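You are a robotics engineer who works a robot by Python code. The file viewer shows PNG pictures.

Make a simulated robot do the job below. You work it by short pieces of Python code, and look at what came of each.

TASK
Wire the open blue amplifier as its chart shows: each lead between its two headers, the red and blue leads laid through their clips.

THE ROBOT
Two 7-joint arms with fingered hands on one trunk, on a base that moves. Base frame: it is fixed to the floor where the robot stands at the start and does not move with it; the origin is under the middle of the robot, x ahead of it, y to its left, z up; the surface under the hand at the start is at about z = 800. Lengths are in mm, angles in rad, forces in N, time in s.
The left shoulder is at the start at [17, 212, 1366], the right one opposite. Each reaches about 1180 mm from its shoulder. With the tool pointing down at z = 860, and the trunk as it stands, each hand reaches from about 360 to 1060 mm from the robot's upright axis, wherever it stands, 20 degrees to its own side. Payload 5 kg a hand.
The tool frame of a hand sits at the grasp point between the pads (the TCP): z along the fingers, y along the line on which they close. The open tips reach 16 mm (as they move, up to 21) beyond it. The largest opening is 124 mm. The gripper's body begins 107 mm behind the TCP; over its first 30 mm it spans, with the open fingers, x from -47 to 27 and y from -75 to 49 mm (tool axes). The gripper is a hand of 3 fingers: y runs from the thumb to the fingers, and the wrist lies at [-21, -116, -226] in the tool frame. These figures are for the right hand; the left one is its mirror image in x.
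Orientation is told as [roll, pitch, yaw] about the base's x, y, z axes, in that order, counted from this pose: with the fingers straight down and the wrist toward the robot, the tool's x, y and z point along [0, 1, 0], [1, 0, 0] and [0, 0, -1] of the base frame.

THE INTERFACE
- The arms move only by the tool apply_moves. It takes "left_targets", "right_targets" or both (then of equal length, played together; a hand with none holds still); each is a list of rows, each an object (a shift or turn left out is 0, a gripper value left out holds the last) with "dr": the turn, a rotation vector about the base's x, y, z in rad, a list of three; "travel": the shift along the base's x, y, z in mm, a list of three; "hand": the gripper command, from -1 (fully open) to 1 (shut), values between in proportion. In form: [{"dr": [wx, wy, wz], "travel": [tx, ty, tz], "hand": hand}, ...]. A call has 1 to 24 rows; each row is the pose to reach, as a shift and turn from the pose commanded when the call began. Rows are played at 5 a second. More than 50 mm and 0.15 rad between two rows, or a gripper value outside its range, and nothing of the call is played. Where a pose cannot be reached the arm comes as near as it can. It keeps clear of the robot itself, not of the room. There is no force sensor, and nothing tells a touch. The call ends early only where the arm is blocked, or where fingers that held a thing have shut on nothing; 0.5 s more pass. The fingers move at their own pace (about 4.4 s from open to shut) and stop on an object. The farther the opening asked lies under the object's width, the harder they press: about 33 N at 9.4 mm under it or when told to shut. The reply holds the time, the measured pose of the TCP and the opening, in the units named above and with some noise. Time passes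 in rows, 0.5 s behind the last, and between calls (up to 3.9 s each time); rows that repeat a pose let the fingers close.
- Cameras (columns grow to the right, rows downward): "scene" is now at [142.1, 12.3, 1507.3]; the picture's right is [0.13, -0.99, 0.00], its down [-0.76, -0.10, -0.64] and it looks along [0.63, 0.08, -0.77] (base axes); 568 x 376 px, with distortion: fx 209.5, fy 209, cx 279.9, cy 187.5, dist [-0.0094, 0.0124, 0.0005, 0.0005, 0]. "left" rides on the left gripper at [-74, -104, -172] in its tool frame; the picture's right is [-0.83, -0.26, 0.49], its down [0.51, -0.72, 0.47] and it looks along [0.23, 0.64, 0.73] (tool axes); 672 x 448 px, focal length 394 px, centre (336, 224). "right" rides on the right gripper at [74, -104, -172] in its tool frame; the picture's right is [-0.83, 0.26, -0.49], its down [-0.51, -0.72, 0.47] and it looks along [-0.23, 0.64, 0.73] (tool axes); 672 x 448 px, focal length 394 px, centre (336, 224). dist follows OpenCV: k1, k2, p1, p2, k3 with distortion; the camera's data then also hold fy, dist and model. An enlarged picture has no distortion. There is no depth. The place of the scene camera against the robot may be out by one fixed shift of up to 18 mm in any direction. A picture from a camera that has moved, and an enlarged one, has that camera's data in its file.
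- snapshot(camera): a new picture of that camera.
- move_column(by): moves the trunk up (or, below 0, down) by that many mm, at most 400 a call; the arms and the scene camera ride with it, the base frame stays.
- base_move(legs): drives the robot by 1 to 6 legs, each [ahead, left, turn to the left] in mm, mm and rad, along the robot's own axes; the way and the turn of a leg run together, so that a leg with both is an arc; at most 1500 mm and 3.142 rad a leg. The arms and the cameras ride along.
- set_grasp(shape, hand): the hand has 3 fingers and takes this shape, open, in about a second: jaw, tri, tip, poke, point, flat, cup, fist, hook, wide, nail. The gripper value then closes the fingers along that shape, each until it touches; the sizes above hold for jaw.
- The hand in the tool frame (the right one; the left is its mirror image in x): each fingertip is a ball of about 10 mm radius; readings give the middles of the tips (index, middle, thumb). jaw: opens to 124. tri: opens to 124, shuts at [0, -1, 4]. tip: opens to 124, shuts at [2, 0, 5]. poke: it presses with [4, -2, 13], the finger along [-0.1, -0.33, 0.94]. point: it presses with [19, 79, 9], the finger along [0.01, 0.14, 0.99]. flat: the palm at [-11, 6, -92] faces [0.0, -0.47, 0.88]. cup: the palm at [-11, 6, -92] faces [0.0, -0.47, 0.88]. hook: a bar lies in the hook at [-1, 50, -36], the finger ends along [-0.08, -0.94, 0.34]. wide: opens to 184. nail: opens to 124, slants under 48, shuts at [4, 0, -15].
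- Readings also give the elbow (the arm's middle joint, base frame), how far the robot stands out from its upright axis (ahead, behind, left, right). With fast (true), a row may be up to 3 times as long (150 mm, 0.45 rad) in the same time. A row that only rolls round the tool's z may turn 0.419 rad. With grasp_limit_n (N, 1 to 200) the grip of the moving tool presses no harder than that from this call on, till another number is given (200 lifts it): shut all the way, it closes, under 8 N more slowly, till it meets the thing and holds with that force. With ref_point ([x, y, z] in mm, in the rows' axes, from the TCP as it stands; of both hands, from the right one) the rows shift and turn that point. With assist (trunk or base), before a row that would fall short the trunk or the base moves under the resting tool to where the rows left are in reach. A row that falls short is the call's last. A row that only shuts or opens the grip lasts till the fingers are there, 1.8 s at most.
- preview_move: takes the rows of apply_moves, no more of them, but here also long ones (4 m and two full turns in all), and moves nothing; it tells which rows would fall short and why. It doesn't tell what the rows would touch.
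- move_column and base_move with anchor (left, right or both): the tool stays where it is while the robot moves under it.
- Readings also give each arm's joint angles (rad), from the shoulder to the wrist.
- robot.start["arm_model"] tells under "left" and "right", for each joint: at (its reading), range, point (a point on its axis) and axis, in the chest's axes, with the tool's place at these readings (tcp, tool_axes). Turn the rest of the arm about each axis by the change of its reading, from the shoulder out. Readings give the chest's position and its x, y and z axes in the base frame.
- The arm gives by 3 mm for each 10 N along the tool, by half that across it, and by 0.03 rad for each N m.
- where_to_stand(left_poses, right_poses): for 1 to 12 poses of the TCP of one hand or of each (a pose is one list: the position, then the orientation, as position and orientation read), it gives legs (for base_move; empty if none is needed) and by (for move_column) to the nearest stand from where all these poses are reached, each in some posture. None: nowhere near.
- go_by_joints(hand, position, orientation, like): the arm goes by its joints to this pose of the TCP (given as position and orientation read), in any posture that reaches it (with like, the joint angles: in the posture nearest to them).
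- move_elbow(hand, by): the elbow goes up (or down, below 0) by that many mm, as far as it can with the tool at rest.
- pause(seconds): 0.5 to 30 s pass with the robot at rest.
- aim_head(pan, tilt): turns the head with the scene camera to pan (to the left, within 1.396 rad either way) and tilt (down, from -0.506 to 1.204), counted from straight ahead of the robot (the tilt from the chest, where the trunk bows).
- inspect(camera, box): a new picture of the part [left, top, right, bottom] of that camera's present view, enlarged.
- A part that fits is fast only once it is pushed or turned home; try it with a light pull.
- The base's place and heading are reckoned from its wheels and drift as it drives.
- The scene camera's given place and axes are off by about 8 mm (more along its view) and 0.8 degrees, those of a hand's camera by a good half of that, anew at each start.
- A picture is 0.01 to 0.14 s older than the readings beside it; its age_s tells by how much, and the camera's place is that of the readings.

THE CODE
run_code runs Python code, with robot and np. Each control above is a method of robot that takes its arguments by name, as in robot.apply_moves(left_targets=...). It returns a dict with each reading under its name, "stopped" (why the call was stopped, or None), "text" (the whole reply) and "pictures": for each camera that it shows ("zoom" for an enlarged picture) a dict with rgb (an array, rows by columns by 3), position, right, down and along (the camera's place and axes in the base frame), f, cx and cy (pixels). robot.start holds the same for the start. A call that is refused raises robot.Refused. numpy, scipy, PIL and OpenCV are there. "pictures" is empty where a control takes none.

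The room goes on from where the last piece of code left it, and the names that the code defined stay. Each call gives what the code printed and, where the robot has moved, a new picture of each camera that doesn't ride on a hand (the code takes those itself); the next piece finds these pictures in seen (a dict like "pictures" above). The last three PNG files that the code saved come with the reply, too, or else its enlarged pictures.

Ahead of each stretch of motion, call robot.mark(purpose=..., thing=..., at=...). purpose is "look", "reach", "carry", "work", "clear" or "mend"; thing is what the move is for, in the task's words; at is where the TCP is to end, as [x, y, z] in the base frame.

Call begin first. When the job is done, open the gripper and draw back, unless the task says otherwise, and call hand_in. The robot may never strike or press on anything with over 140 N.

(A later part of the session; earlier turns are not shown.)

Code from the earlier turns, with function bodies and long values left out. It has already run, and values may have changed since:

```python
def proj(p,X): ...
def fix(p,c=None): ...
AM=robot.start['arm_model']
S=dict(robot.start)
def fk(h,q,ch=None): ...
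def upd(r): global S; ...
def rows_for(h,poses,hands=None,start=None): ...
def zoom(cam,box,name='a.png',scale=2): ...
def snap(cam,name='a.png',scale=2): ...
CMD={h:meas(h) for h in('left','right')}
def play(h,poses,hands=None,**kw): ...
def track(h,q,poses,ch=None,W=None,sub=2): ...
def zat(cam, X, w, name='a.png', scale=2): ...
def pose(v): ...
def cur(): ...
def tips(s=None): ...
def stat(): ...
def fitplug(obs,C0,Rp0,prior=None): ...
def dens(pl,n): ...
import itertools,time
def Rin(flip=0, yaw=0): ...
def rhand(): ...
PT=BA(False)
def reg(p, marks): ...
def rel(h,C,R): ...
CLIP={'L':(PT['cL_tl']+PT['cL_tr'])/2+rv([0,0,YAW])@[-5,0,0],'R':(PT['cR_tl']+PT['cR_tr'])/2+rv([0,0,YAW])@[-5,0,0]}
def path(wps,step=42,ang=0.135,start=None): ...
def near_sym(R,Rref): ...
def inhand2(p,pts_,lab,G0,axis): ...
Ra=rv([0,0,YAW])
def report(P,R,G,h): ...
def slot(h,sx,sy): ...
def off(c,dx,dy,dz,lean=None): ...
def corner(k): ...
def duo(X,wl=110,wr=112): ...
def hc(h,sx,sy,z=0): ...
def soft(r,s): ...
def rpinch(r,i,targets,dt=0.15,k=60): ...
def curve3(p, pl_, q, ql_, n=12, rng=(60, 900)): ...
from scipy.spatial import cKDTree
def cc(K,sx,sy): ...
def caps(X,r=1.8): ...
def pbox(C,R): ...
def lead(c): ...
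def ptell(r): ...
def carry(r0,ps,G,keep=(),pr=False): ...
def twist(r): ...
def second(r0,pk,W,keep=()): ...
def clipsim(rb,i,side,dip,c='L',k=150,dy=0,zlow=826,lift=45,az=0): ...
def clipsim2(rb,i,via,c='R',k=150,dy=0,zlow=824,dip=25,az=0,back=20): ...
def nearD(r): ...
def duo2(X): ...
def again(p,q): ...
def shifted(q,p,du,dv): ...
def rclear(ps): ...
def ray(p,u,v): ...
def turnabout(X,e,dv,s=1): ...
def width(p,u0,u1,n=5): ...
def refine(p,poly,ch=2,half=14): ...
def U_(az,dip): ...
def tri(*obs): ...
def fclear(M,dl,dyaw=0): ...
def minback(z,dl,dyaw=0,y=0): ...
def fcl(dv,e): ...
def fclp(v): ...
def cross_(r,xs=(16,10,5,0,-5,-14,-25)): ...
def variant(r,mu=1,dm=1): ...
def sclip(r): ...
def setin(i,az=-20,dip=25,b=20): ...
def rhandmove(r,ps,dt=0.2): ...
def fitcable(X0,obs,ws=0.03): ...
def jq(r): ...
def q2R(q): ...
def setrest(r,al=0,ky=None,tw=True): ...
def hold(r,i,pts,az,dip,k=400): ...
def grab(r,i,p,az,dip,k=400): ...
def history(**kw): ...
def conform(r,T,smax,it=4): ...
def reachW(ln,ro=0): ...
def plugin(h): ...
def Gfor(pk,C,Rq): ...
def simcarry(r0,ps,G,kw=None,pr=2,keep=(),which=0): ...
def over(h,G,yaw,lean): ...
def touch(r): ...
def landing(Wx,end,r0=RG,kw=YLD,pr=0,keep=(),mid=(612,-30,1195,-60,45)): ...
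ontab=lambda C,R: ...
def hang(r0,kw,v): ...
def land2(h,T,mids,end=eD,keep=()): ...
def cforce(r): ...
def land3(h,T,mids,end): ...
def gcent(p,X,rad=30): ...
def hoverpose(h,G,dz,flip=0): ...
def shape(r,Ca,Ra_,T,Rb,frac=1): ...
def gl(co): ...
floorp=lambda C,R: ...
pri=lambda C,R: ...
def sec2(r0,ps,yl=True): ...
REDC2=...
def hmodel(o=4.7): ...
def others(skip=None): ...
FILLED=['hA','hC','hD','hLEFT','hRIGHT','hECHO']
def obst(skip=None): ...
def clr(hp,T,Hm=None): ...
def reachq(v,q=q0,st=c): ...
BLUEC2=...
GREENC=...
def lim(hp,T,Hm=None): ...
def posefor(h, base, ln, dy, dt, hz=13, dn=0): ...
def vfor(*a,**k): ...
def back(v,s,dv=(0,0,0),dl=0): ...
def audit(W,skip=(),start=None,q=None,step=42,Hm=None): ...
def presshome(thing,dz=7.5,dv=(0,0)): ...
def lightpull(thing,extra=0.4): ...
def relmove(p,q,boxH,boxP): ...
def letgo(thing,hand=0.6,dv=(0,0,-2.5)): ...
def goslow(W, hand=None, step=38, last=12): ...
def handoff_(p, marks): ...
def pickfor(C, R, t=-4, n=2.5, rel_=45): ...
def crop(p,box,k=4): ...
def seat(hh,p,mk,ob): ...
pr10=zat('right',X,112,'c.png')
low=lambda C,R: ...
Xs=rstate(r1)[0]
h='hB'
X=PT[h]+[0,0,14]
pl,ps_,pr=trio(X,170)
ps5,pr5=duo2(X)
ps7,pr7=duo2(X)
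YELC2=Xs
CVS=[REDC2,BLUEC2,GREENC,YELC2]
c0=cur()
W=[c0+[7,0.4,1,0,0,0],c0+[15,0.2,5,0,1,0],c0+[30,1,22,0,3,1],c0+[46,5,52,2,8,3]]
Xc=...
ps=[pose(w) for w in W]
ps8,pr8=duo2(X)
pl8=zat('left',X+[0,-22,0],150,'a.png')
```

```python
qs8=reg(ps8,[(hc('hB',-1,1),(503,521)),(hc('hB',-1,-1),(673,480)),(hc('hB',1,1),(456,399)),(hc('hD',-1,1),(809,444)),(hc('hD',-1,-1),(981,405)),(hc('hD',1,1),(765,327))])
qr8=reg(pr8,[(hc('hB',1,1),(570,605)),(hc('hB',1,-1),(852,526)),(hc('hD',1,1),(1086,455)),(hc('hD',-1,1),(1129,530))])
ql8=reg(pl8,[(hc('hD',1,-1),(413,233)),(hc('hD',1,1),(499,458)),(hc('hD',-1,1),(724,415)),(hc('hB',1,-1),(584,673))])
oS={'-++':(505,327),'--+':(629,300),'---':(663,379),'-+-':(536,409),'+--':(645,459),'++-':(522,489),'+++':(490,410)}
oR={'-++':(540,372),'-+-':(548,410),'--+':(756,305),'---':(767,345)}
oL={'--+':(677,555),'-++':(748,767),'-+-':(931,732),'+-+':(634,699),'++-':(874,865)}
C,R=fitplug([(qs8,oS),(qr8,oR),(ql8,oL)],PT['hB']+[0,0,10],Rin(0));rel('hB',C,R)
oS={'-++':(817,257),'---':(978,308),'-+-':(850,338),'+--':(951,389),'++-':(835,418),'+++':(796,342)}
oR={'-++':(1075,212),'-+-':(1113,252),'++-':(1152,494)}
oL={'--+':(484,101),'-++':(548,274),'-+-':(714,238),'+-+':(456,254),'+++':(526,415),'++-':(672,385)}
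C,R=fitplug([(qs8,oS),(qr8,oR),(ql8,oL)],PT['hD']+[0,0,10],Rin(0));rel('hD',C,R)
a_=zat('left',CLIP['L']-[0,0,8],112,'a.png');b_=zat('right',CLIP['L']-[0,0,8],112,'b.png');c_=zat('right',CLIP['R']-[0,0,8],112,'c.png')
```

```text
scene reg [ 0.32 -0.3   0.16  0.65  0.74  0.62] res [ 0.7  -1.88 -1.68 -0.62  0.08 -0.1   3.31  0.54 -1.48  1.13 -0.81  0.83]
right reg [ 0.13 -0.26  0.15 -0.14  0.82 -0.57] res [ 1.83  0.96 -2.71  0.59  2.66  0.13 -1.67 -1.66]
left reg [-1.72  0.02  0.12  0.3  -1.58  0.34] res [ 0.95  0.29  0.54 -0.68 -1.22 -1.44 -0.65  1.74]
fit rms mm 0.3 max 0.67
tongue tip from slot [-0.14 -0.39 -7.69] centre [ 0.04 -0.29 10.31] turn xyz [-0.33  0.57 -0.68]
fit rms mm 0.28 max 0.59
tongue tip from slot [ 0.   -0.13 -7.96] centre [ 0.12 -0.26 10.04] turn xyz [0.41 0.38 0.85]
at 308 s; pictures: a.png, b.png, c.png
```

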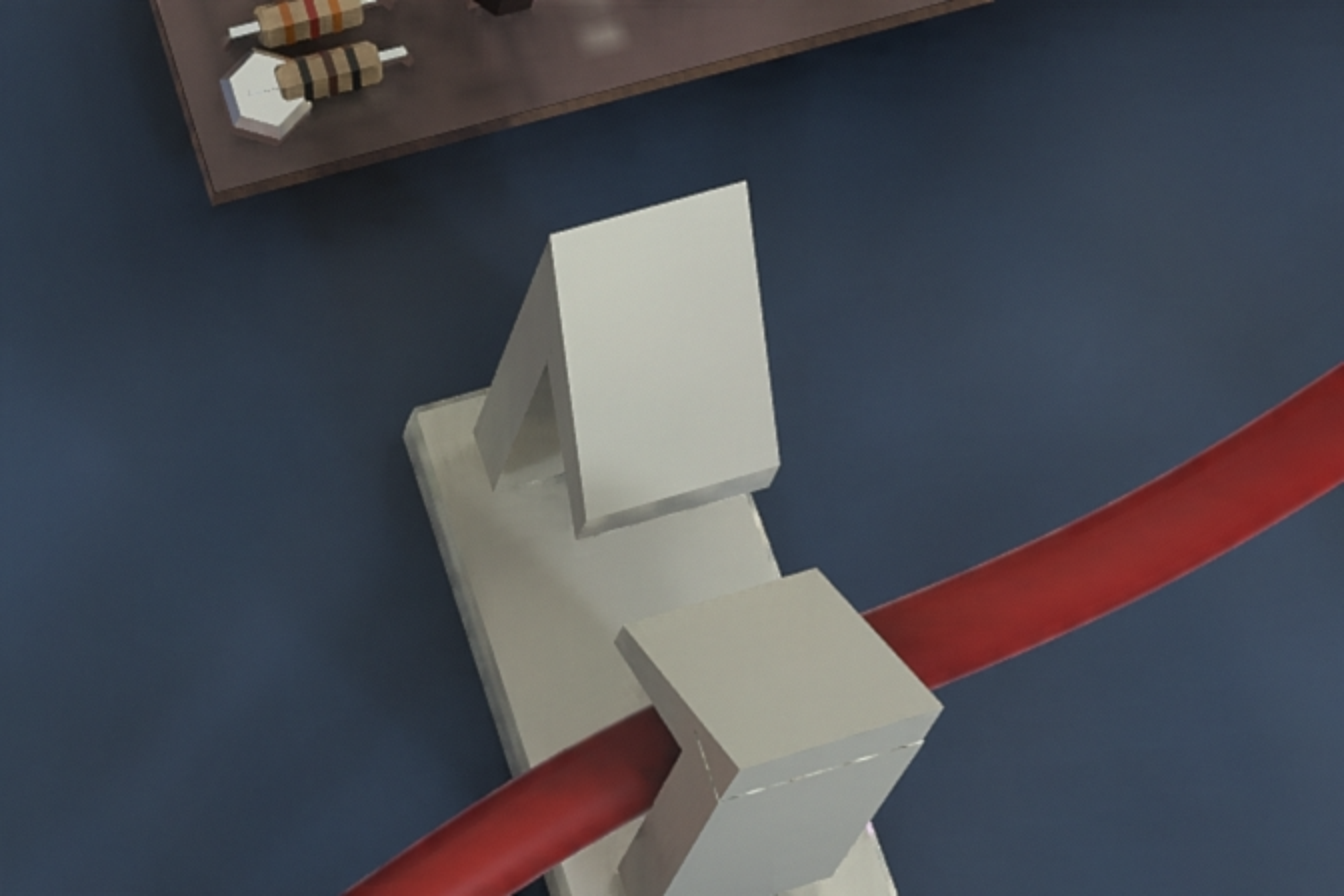

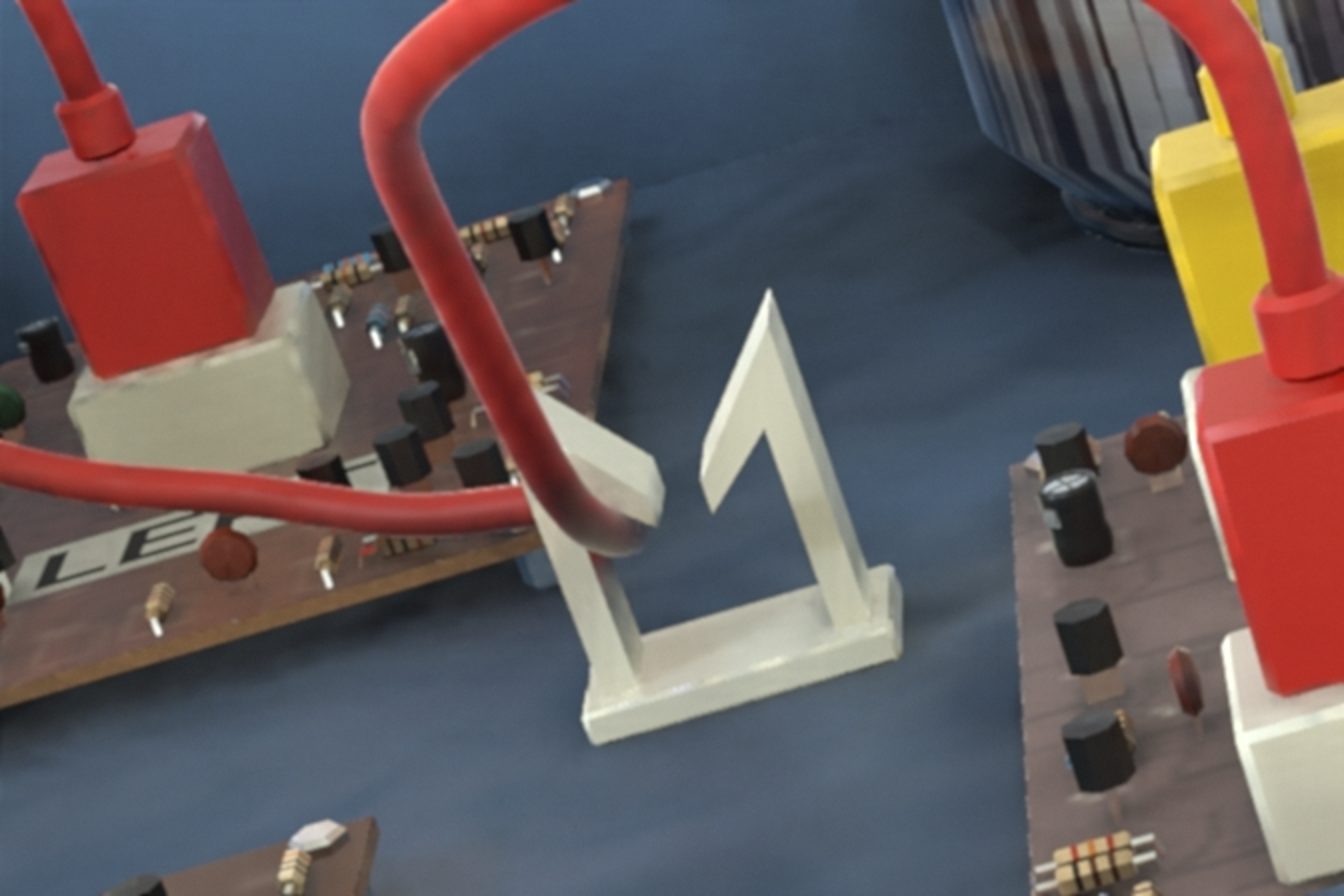

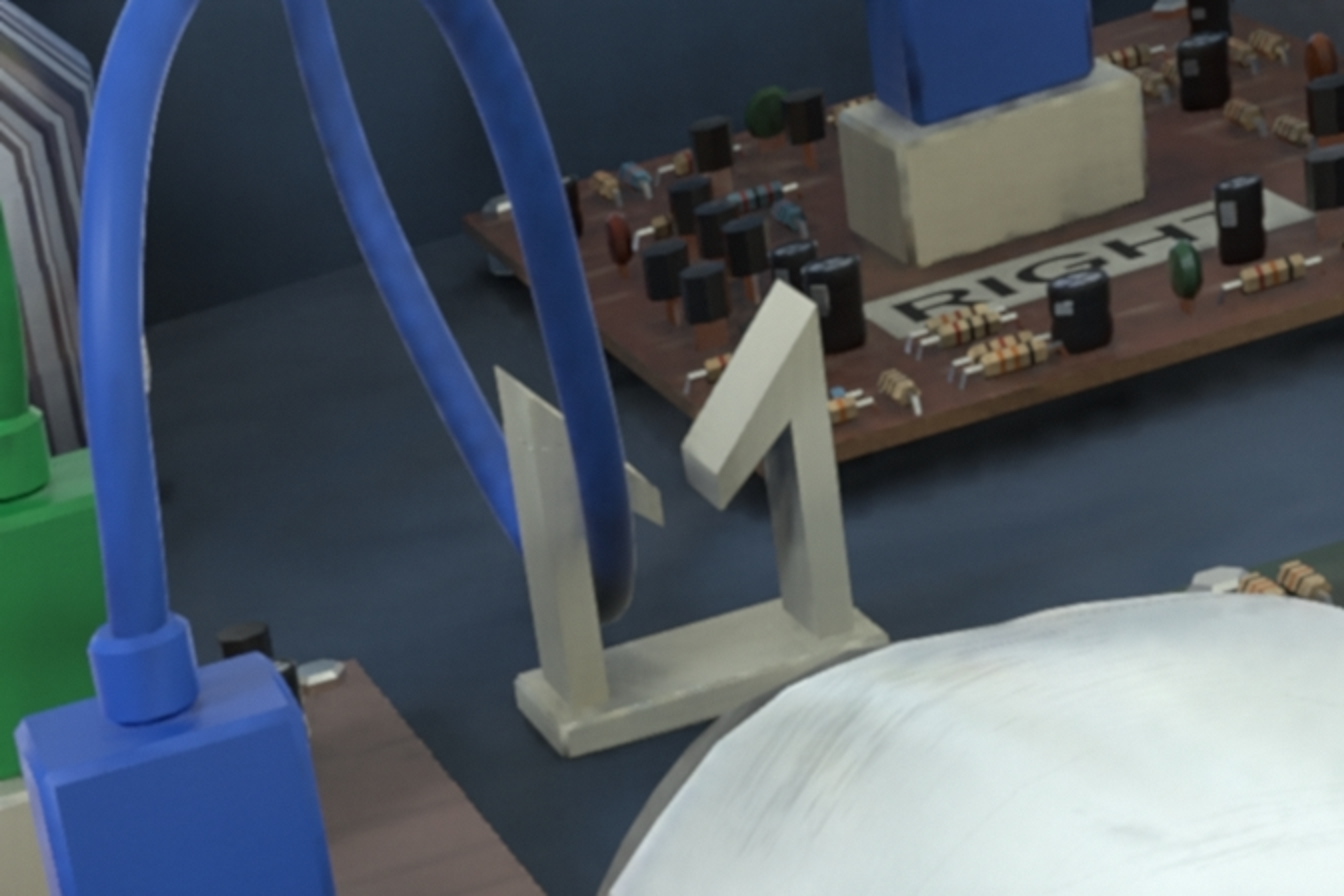

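```python
zs=zat('scene',np.array([620,-80,880.]),110,'a.png');zr=snap('right','b.png')
print({k:v for k,v in S.items() if k.startswith('right')})
Xr,rr=rhand();print('right hand max x',(Xr[:,0]+rr).max(),'z range',(Xr[:,2]-rr).min(),(Xr[:,2]+rr).max())
print([round(float((cKDTree(dens(c,200)).query(Xr)[0]-rr).min())) for c in CVS])
print((proj(fix(zs),YELC2).T*2).round().tolist())
print(CMD['right'])
```

```text
{'right_position': [413.3, -119.5, 805.3], 'right_orientation': [0.857, -0.177, -0.384], 'right_width': 13.3, 'right_shape': 'jaw', 'right_fingertips': [[7.9, 15.7, 3.8], [-15.2, 16.4, 3.8], [0.0, -16.9, 4.0]], 'right_joint angles': [-0.709, 0.365, 0.103, 2.21, 1.117, -0.25, 0.089], 'right_elbow': [-197.9, -288.4, 1055.6], "right joints allow a turn about the tool's z of": [0.698, -4.712]}
right hand max x 445.65741420757547 z range 784.3782361562038 976.901806763073
[120, 124, 151, 162]
[[419.0, 595.0], [423.0, 574.0], [429.0, 544.0], [439.0, 513.0], [450.0, 479.0], [457.0, 438.0], [466.0, 391.0], [486.0, 344.0], [518.0, 304.0], [554.0, 271.0], [590.0, 249.0], [620.0, 239.0], [641.0, 241.0], [662.0, 254.0], [678.0, 273.0], [692.0, 297.0], [696.0, 323.0], [694.0, 349.0]]
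(array([ 414.75, -118.63,  805.55]), array([[ 0.13,  0.91,  0.39],
       [ 0.66, -0.37,  0.65],
       [ 0.74,  0.18, -0.65]]))
at 308 s; pictures: a.png, b.png
```

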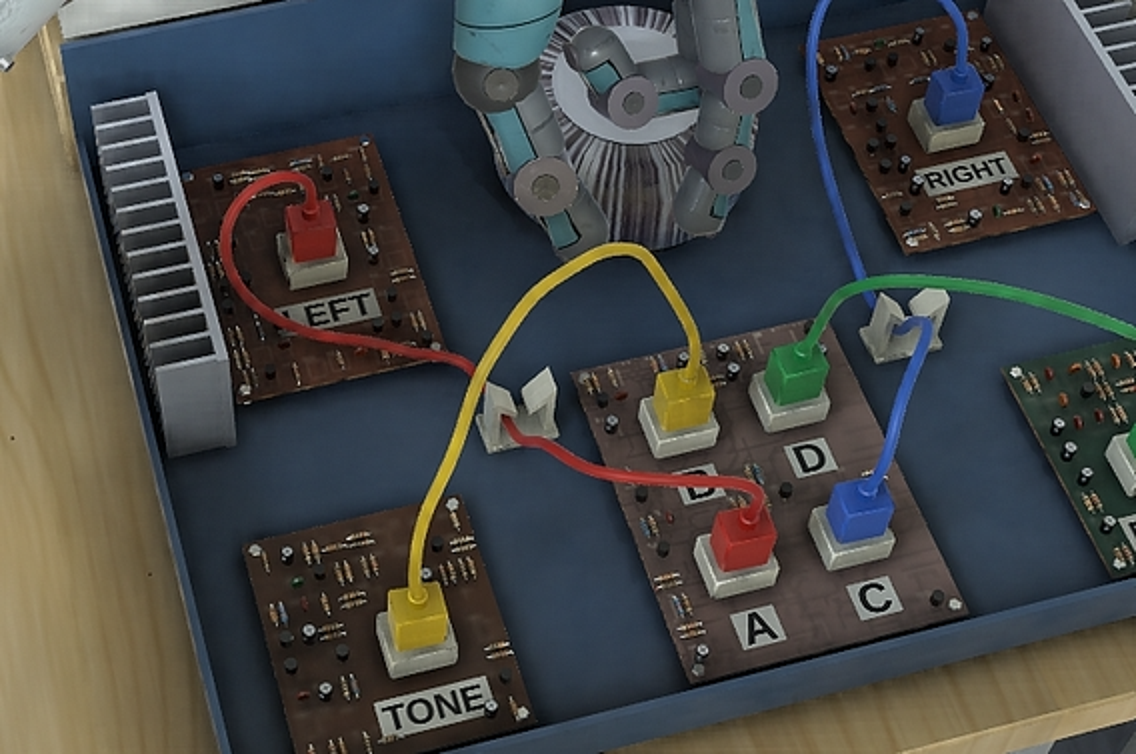

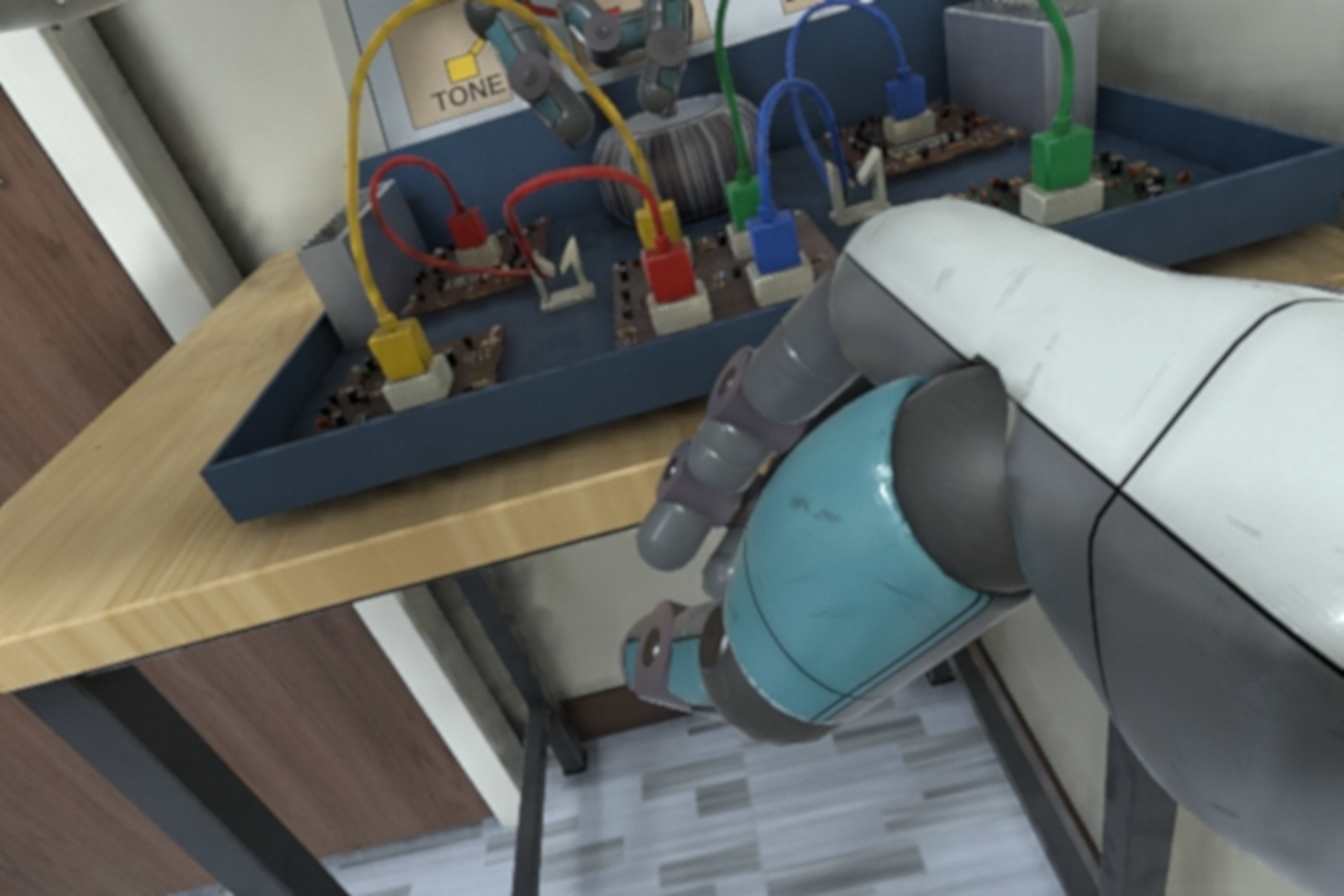

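```python
Xt_=PT['hTONE']+[0,0,14]
prT=zat('right',Xt_,112,'c.png');relmove(pr10,prT,(620,725,990,855),[(500,350,600,460),(690,290,790,400)])
a_=zat('right',PT['hRIGHT']+[0,0,8],112,'a.png');b_=zat('right',PT['hECHO']+[0,0,8],112,'b.png')
W=[np.array([688,-115,945,-86,-27,0.]),np.array([692,-50,1015,-76,-16,0.]),np.array([670,70,1045,-58,-4,0.]),np.array([590,190,1040,-38,6,0.]),np.array([540,230,1030,-30,10,0.])]
audit(W,step=42,Hm=hmodel(7));audit(W[1:],start=W[0],step=42,Hm=hmodel(55),q=np.array(S['left_joint angles']))
psL=path(W,step=36);n=len(psL);Pr,Rr=CMD['right']
psR=[(Pr+np.array([-55,10,45])*min(1,(i+1)/6),Rr) for i in range(n)]
pv=robot.preview_move(left_targets=rows_for('left',psL,start=CMD['left']),right_targets=rows_for('right',psR,start=CMD['right']));print(n,pv['text'])
print([ (j['range']) for j in robot.start['arm_model']['right']['joints']] if 'joints' in robot.start['arm_model']['right'] else robot.start['arm_model']['right'].keys())
```

```text
header moved [-2 -9] plug against it [array([1, 1]), array([1, 1])]
red 66.7 at 0 / 71 [67, 84, 92, 101, 106, 110, 115, 121, 126, 132, 138, 141, 145, 151, 157, 165, 174, 186, 198, 212, 226, 241, 255, 270]
blue 77.3 at 0 / 71 [77, 90, 104, 119, 135, 153, 170, 188, 205, 222, 238, 254, 270, 285, 300, 313, 326, 339, 352, 364, 377, 389, 400, 409]
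green 48.8 at 0 / 71 [49, 61, 74, 86, 101, 116, 133, 150, 167, 184, 201, 218, 234, 251, 266, 281, 296, 310, 324, 338, 352, 366, 377, 388]
yellow 41.6 at 0 / 71 [42, 46, 50, 54, 61, 70, 78, 87, 95, 104, 112, 122, 132, 142, 152, 161, 171, 181, 192, 203, 215, 227, 237, 247]
parts 46.1 at 0 / 71 [46, 66, 86, 105, 122, 137, 149, 158, 167, 173, 178, 183, 189, 196, 203, 212, 222, 233, 241, 247, 254, 261, 268, 275]
boxes 35.0 at 0 / 71 [35, 46, 62, 80, 97, 112, 126, 140, 149, 152, 156, 160, 164, 166, 166, 168, 172, 177, 185, 193, 204, 215, 226, 222]
right hand 225 rows 12
2 [691 -78 996 -80 -20   0] [ 1.22  0.31 -1.17  1.53  1.55 -1.22 -0.25] [ 532  423 1145] err 0.0 [(120, 'trafo', 0), (145, 'sinkL', 5)]
5 [ 679   34 1042  -63   -7    0] [ 1.23  0.6  -1.16  1.94  1.25 -1.15  0.14] [ 489  553 1175] err 0.0 [(162, 'sinkL', 5), (189, 'wallB', 0)]
8 [ 628  145 1043  -46    2    0] [ 1.16  0.85 -1.14  2.28  0.91 -1.24  0.52] [ 413  648 1191] err 0.0 [(180, 'sinkL', 0), (210, 'wallL', 0)]
11 [ 540  230 1030  -30   10    0] [ 1.06  0.99 -1.17  2.48  0.61 -1.41  0.8 ] [ 353  693 1193] err 37.5 [(221, 'table', 0), (241, 'sinkL', 0)]
red 70.7 at 0 / 63 [71, 77, 84, 92, 101, 109, 117, 125, 132, 141, 149, 148, 146, 145, 145, 144, 144, 145, 147, 150, 154, 159, 165, 172, 179, 187, 195, 204, 213, 221, 230, 239]
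blue 95.2 at 0 / 63 [95, 104, 114, 124, 136, 148, 159, 171, 183, 195, 208, 220, 231, 241, 251, 261, 271, 280, 289, 298, 306, 314, 323, 331, 339, 348, 356, 365, 372, 379, 386, 392]
green 81.7 at 0 / 63 [82, 88, 96, 104, 113, 123, 133, 143, 152, 162, 172, 182, 193, 203, 214, 224, 234, 244, 254, 263, 272, 282, 291, 300, 310, 319, 328, 338, 346, 354, 362, 370]
yellow 71.7 at 0 / 63 [72, 74, 78, 82, 88, 96, 98, 101, 104, 107, 110, 114, 119, 124, 129, 135, 140, 146, 150, 156, 160, 166, 171, 177, 184, 190, 197, 205, 211, 218, 224, 230]
parts 100.9 at 0 / 63 [101, 111, 121, 132, 142, 152, 161, 169, 178, 181, 180, 181, 181, 183, 185, 186, 187, 189, 192, 196, 201, 206, 212, 219, 226, 234, 243, 249, 252, 255, 258, 261]
boxes 76.0 at 0 / 63 [76, 87, 98, 108, 118, 128, 138, 147, 150, 151, 154, 156, 160, 162, 164, 166, 166, 166, 167, 169, 172, 176, 180, 185, 191, 197, 204, 212, 219, 226, 224, 221]
right hand 257 rows 11
2 [ 691  -31 1023  -73  -14    0] [ 1.24  0.44 -1.17  1.72  1.43 -1.17 -0.08] [ 519  484 1161] err 0.0 [(150, 'sinkL', 5), (157, 'trafo', 0)]
5 [ 666   82 1045  -56   -3    0] [ 1.22  0.71 -1.16  2.08  1.11 -1.17  0.3 ] [ 460  597 1184] err 0.0 [(166, 'sinkL', 0), (198, 'wallB', 0)]
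8 [ 600  180 1041  -40    5    0] [ 1.13  0.93 -1.15  2.39  0.8  -1.3   0.65] [ 385  673 1197] err 0.0 [(199, 'sinkL', 0), (222, 'wallL', 0)]
10 [ 540  230 1030  -30   10    0] [ 1.06  0.99 -1.18  2.49  0.61 -1.41  0.81] [ 353  693 1194] err 35.9 [(221, 'table', 0), (241, 'sinkL', 0)]
14 left hand would fall short: row 14 (row 14: joint 4 at its end (1 is at the shoulder); short by 29.0 mm and 0.07 rad; the last pose is in reach with the trunk moved by -400.0 mm; with assist the robot looks for a place from which the rows are in reach)
left fingertips at the last pose, as now bent (base frame): [[558.0, 218.0, 1031.0], [537.0, 234.0, 1095.0], [520.0, 242.0, 1032.0]]
right fingertips at the last pose, as now bent (base frame): [[377.0, -107.0, 857.0], [374.0, -123.0, 840.0], [346.0, -100.0, 845.0]]
dict_keys(['at', 'range', 'point', 'axis', 'slides', 'tcp', 'tool_axes'])
at 308 s; pictures: scene, c.png, a.png, b.png
```

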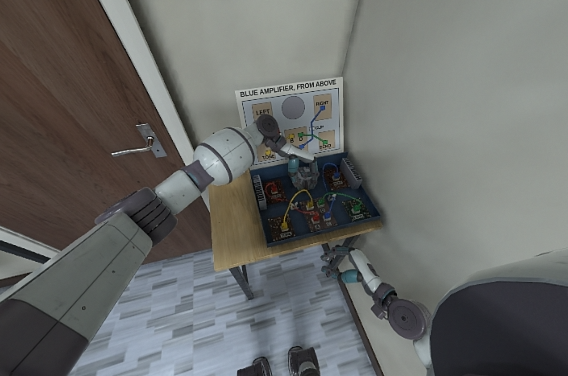

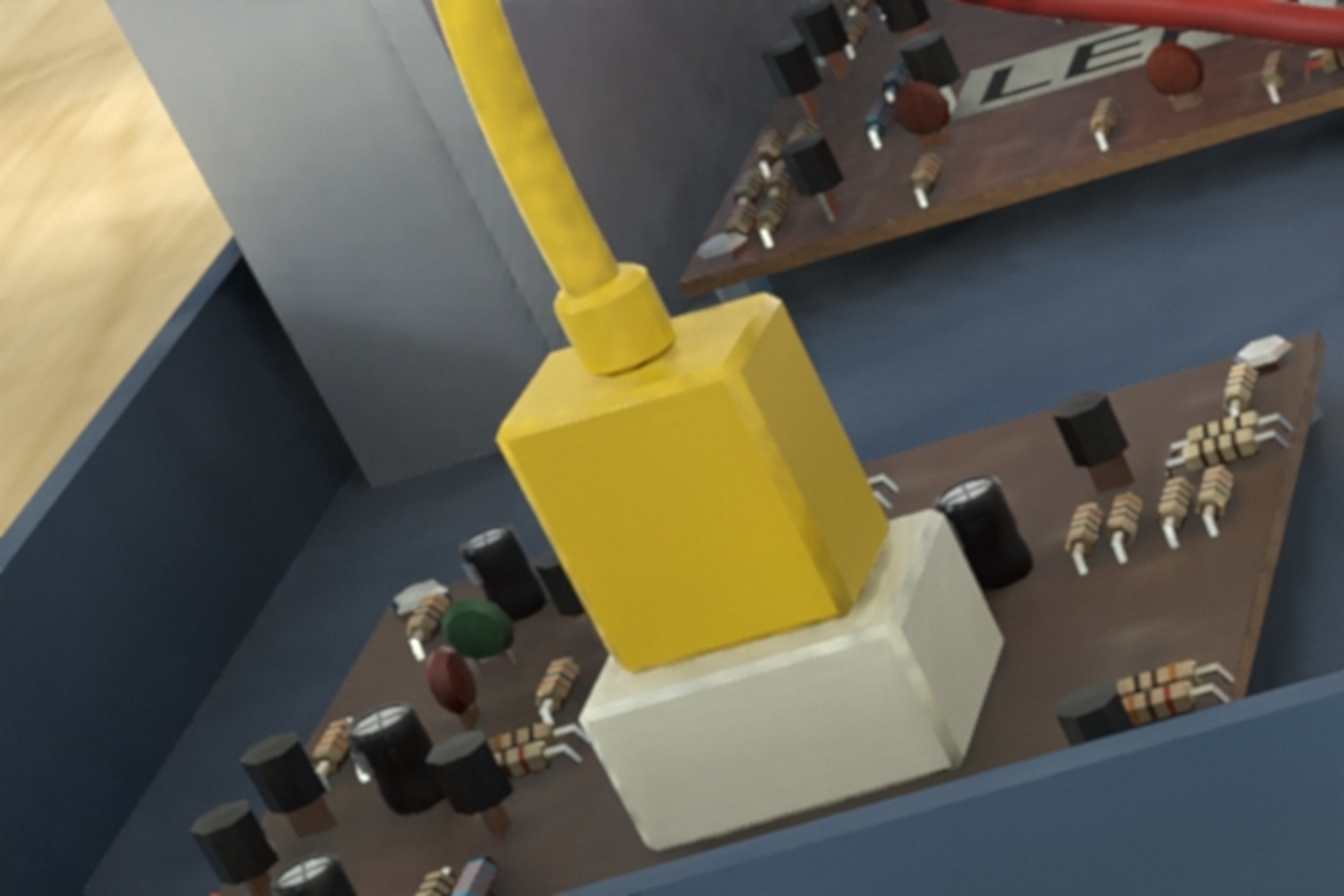

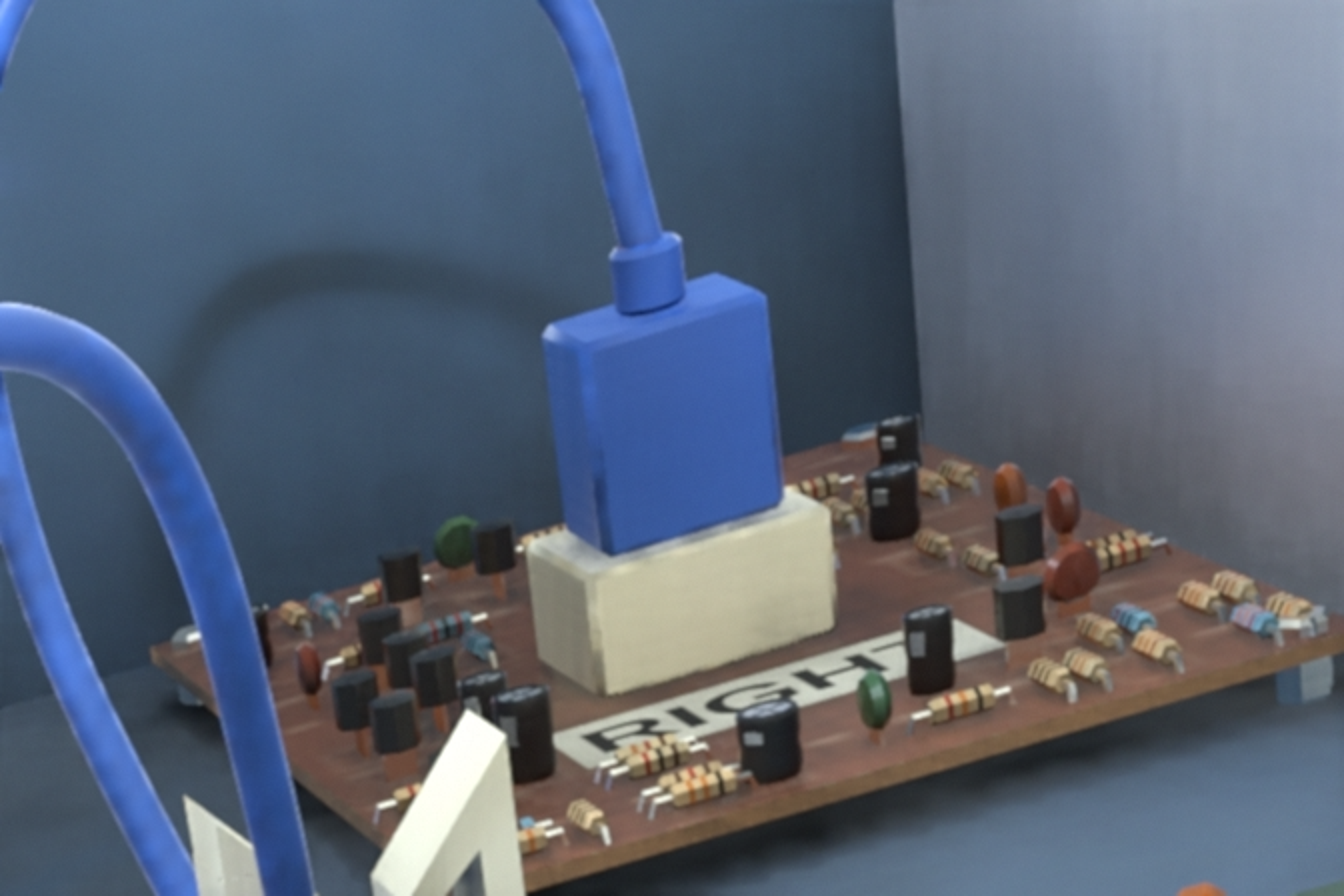

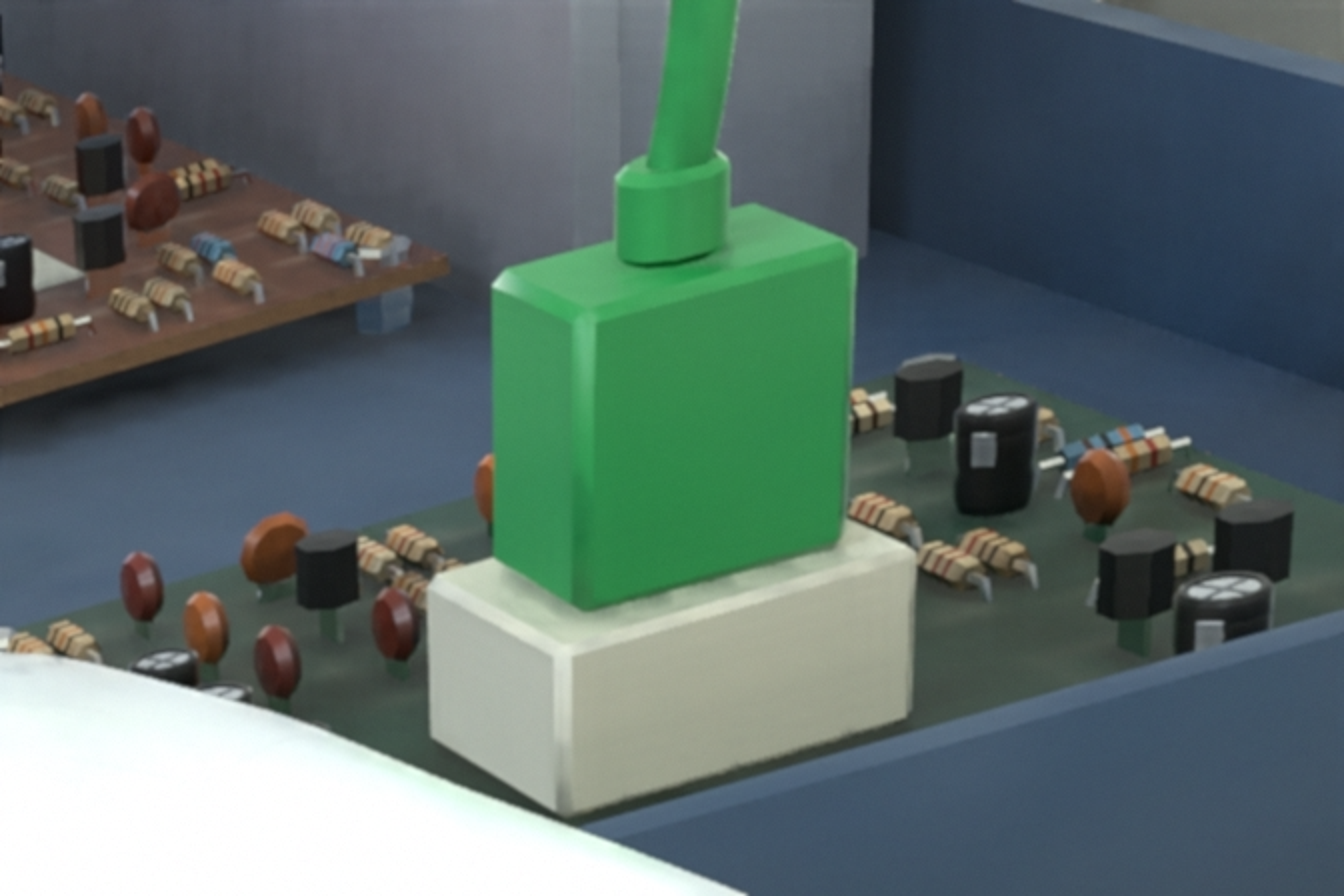

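```python
W=[np.array([688,-115,945,-86,-27,0.]),np.array([692,-50,1012,-76,-16,0.]),np.array([668,70,1035,-60,-5,0.]),np.array([600,200,1015,-44,3,0.])]
audit(W[1:],start=W[0],step=42,Hm=hmodel(55),q=np.array(S['left_joint angles']))
psL=path(W,step=32);n=len(psL)
sm=lambda s:s*s*(3-2*s)
psR=[(Pr+np.array([-40,15,30])*sm(min(1,(i+1)/6)),Rr) for i in range(n)]
qs_=track('right',S['right_joint angles'],psR);print(qs_[-1],fk('right',qs_[-1])[2][3],AM['right']['range'])
Pe=psR[-1][0];box=np.array(list(itertools.product((-37,31),(-83,91),(-159,15))));V=Pe+box@Rr.T;print('open right hand spans',V.min(0),V.max(0))
pv=robot.preview_move(left_targets=rows_for('left',psL,start=CMD['left']),right_targets=rows_for('right',psR,start=CMD['right']));print(n,pv['text'])
```

```text
red 70.7 at 0 / 53 [71, 77, 84, 92, 101, 109, 116, 123, 130, 138, 144, 141, 138, 136, 135, 135, 135, 136, 138, 141, 145, 150, 155, 161, 167, 174, 181]
blue 95.2 at 0 / 53 [95, 104, 114, 125, 136, 148, 160, 171, 183, 195, 208, 218, 228, 238, 247, 257, 267, 276, 285, 294, 303, 312, 321, 329, 338, 346, 354]
green 81.8 at 0 / 53 [82, 89, 96, 105, 114, 124, 133, 143, 152, 161, 171, 180, 190, 200, 210, 221, 231, 241, 251, 261, 270, 280, 290, 299, 309, 318, 327]
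yellow 71.7 at 0 / 53 [72, 74, 78, 82, 89, 96, 98, 99, 101, 104, 107, 110, 114, 118, 123, 128, 134, 139, 144, 150, 156, 162, 168, 174, 181, 188, 195]
parts 100.9 at 0 / 53 [101, 111, 122, 132, 142, 151, 160, 168, 175, 175, 174, 174, 174, 175, 176, 177, 178, 180, 184, 187, 192, 197, 202, 208, 215, 221, 228]
boxes 76.0 at 0 / 53 [76, 87, 98, 108, 118, 128, 137, 145, 145, 146, 148, 150, 152, 154, 155, 156, 156, 156, 158, 160, 162, 165, 169, 174, 179, 184, 190]
right hand 257 rows 9
2 [ 690  -24 1021  -72  -13    0] [ 1.24  0.46 -1.17  1.74  1.41 -1.16 -0.07] [ 515  491 1160] err 0.0 [(145, 'sinkL', 5), (157, 'trafo', 0)]
5 [ 660   94 1034  -57   -3    0] [ 1.19  0.74 -1.15  2.09  1.12 -1.15  0.27] [ 448  608 1181] err 0.0 [(157, 'sinkL', 0), (192, 'wallL', 0)]
8 [ 600  200 1015  -44    3    0] [ 1.07  1.   -1.14  2.36  0.86 -1.16  0.52] [ 354  694 1199] err 0.0 [(190, 'sinkL', 0), (206, 'table', 0)]
[-0.82  0.32  0.12  2.31  1.08 -0.24  0.08] [-237.69 -268.94 1091.6 ] [[-1.15192, 2.96706], [-0.40143, 2.56563], [-2.56563, 2.56563], [0.03491, 2.51327], [-2.86234, 2.86234], [-2.00713, 2.00713], [-3.00197, 3.00197]]
open right hand spans [ 231.87 -265.65  783.69] [467.43 -42.37 977.74]
14 every row is in reach
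left fingertips at the last pose, as now bent (base frame): [[615.0, 184.0, 1016.0], [604.0, 210.0, 1079.0], [584.0, 217.0, 1017.0]]
right fingertips at the last pose, as now bent (base frame): [[392.0, -102.0, 842.0], [389.0, -118.0, 825.0], [361.0, -95.0, 830.0]]
at 308 s; pictures: scene
```

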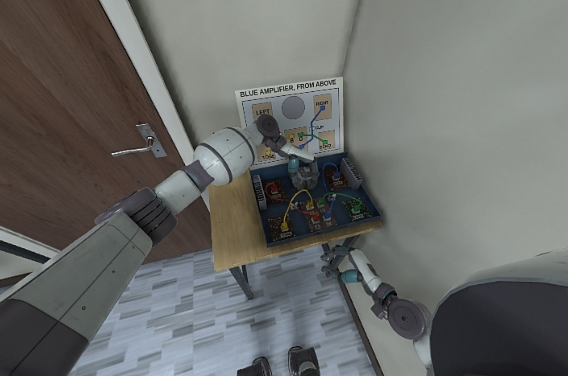

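```python
W[-1]=np.array([608,185,1015,-45,3,0.]);psL=path(W,step=31);n=len(psL)
psR=[(Pr+np.array([-40,15,30])*sm(min(1,(i+1)/6)),Rr) for i in range(n)]
robot.mark(purpose='clear',thing='hands away from the amplifier',at=[float(v) for v in W[-1][:3]])
r=upd(robot.apply_moves(left_targets=rows_for('left',psL,[None]*2+[-1]*(n-2),start=CMD['left']),right_targets=rows_for('right',psR,[None]*2+[-1]*(n-2),start=CMD['right'])))
CMD['left']=psL[-1];CMD['right']=psR[-1];stat();print(r['stopped'],S['right_position'],S['right_width'],S['right_elbow'])
a_=zoom('scene',[225,70,355,170],'a.png',2);b_=zat('scene',np.array([650,-150,830.]),150,'b.png');c_=snap('right','c.png')
```

```text
t 311.0 None cmd [ 608.  185. 1015.  -45.    3.    0.] meas [ 608.36  186.76 1017.45  -45.31    2.98   -0.11] w 117.4 tips [[-0.1, 71.5, 3.2], [11.9, -4.5, -56.9], [0.1, -73.1, 2.0]] q [1.073, 0.953, -1.124, 2.334, 0.867, -1.175, 0.494] elb [366.8, 683.0, 1190.0]
None [373.0, -105.9, 835.7] 117.4 [-235.5, -279.3, 1097.0]
at 312 s; pictures: scene, a.png, b.png, c.png
```

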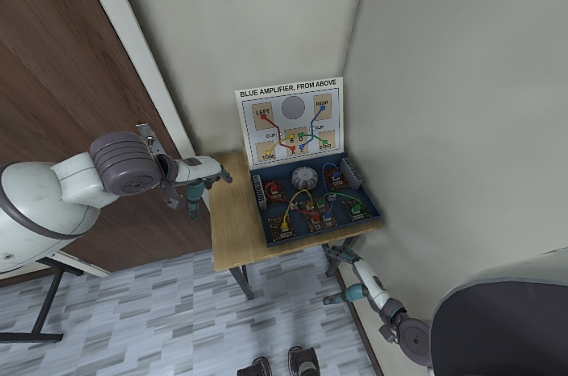

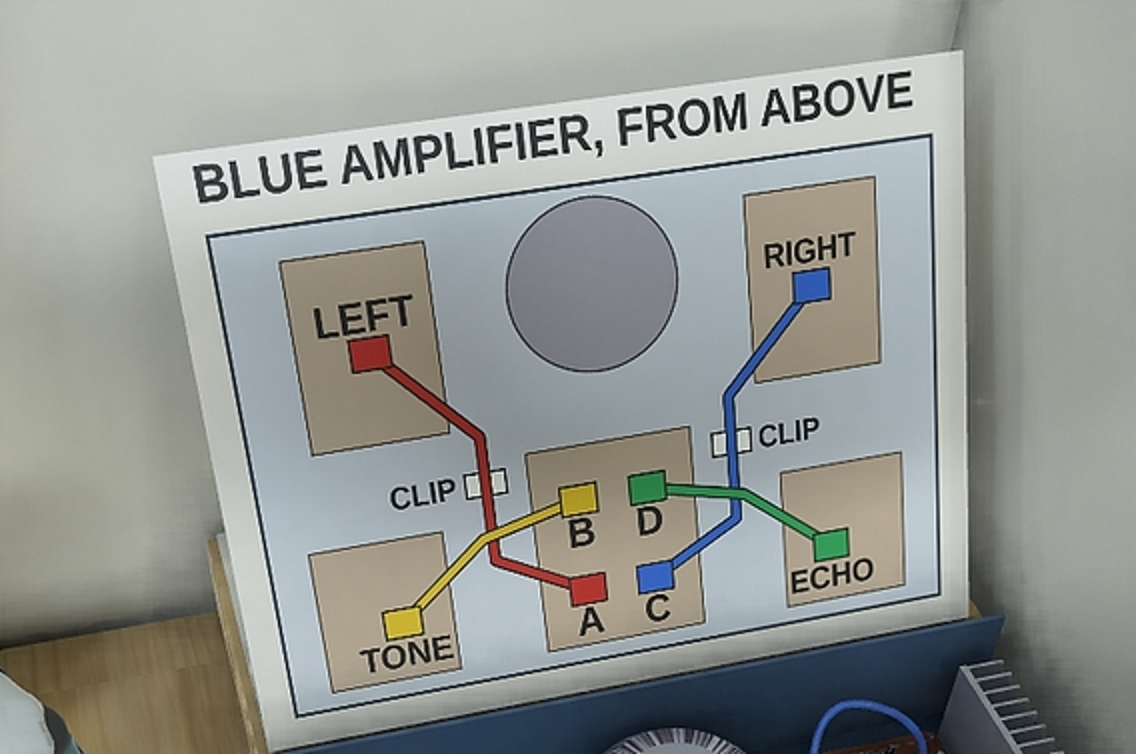

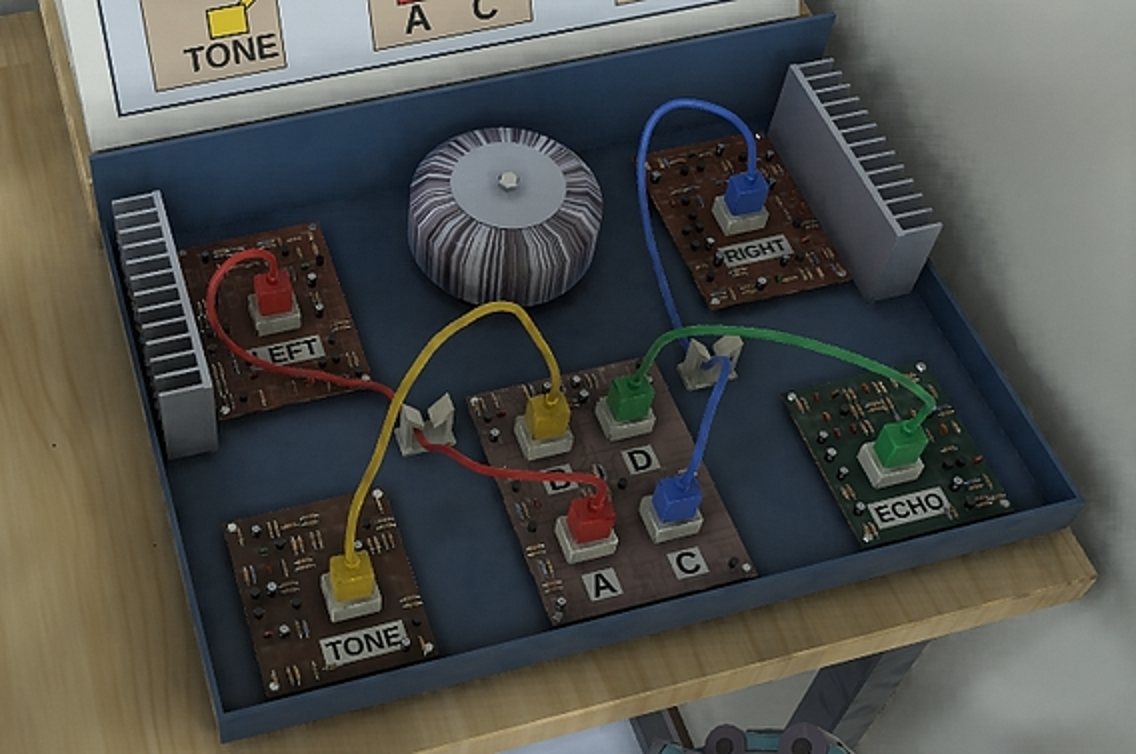

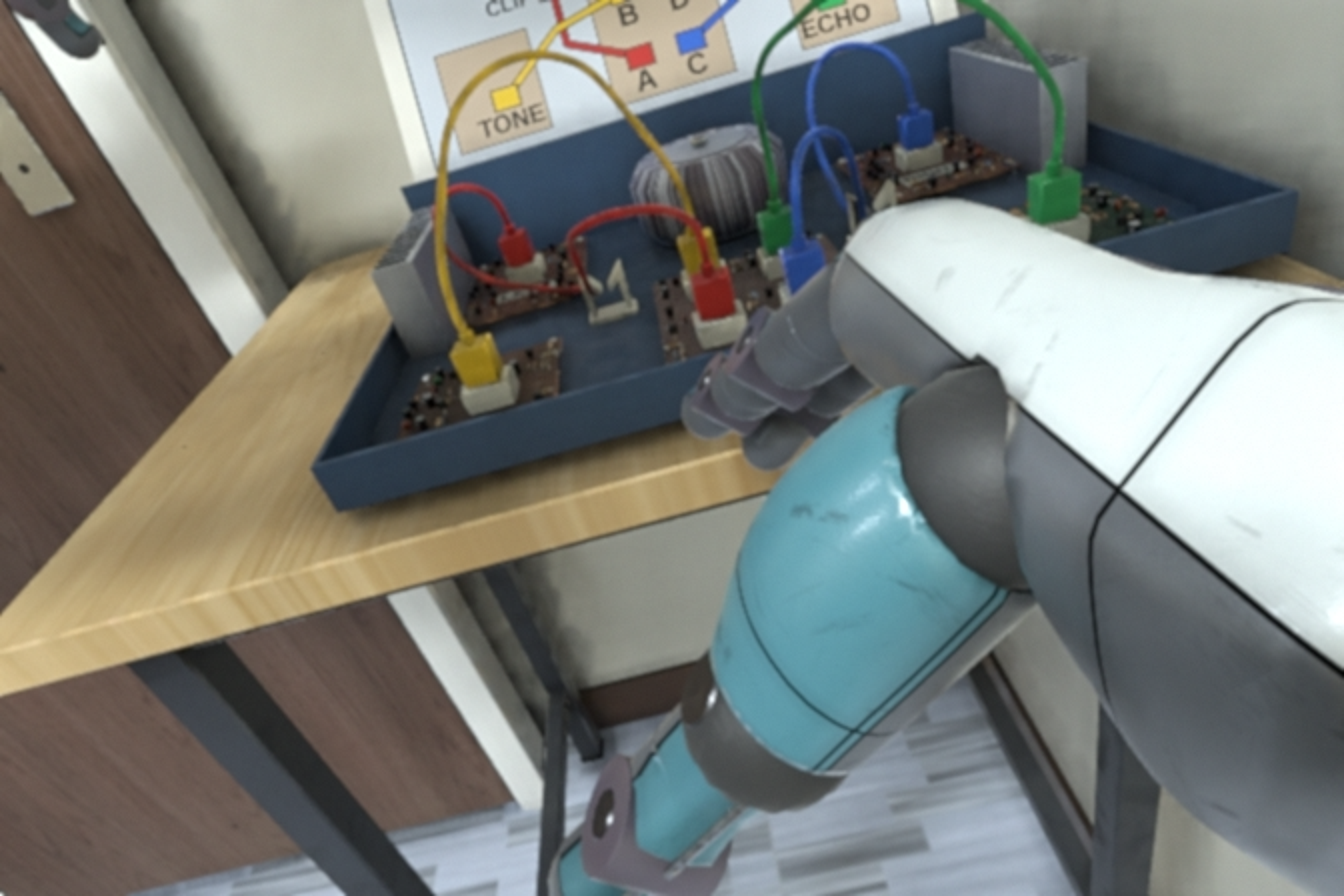

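```python
a_=zat('right',(PT['hB']+PT['hC'])/2+[0,0,4],112,'a.png');b_=zat('scene',CLIP['L']+[20,15,-5],56,'b.png');c_=zat('scene',CLIP['R']+[10,-5,-5],56,'c.png')
```

```text
at 315 s; pictures: a.png, b.png, c.png
```

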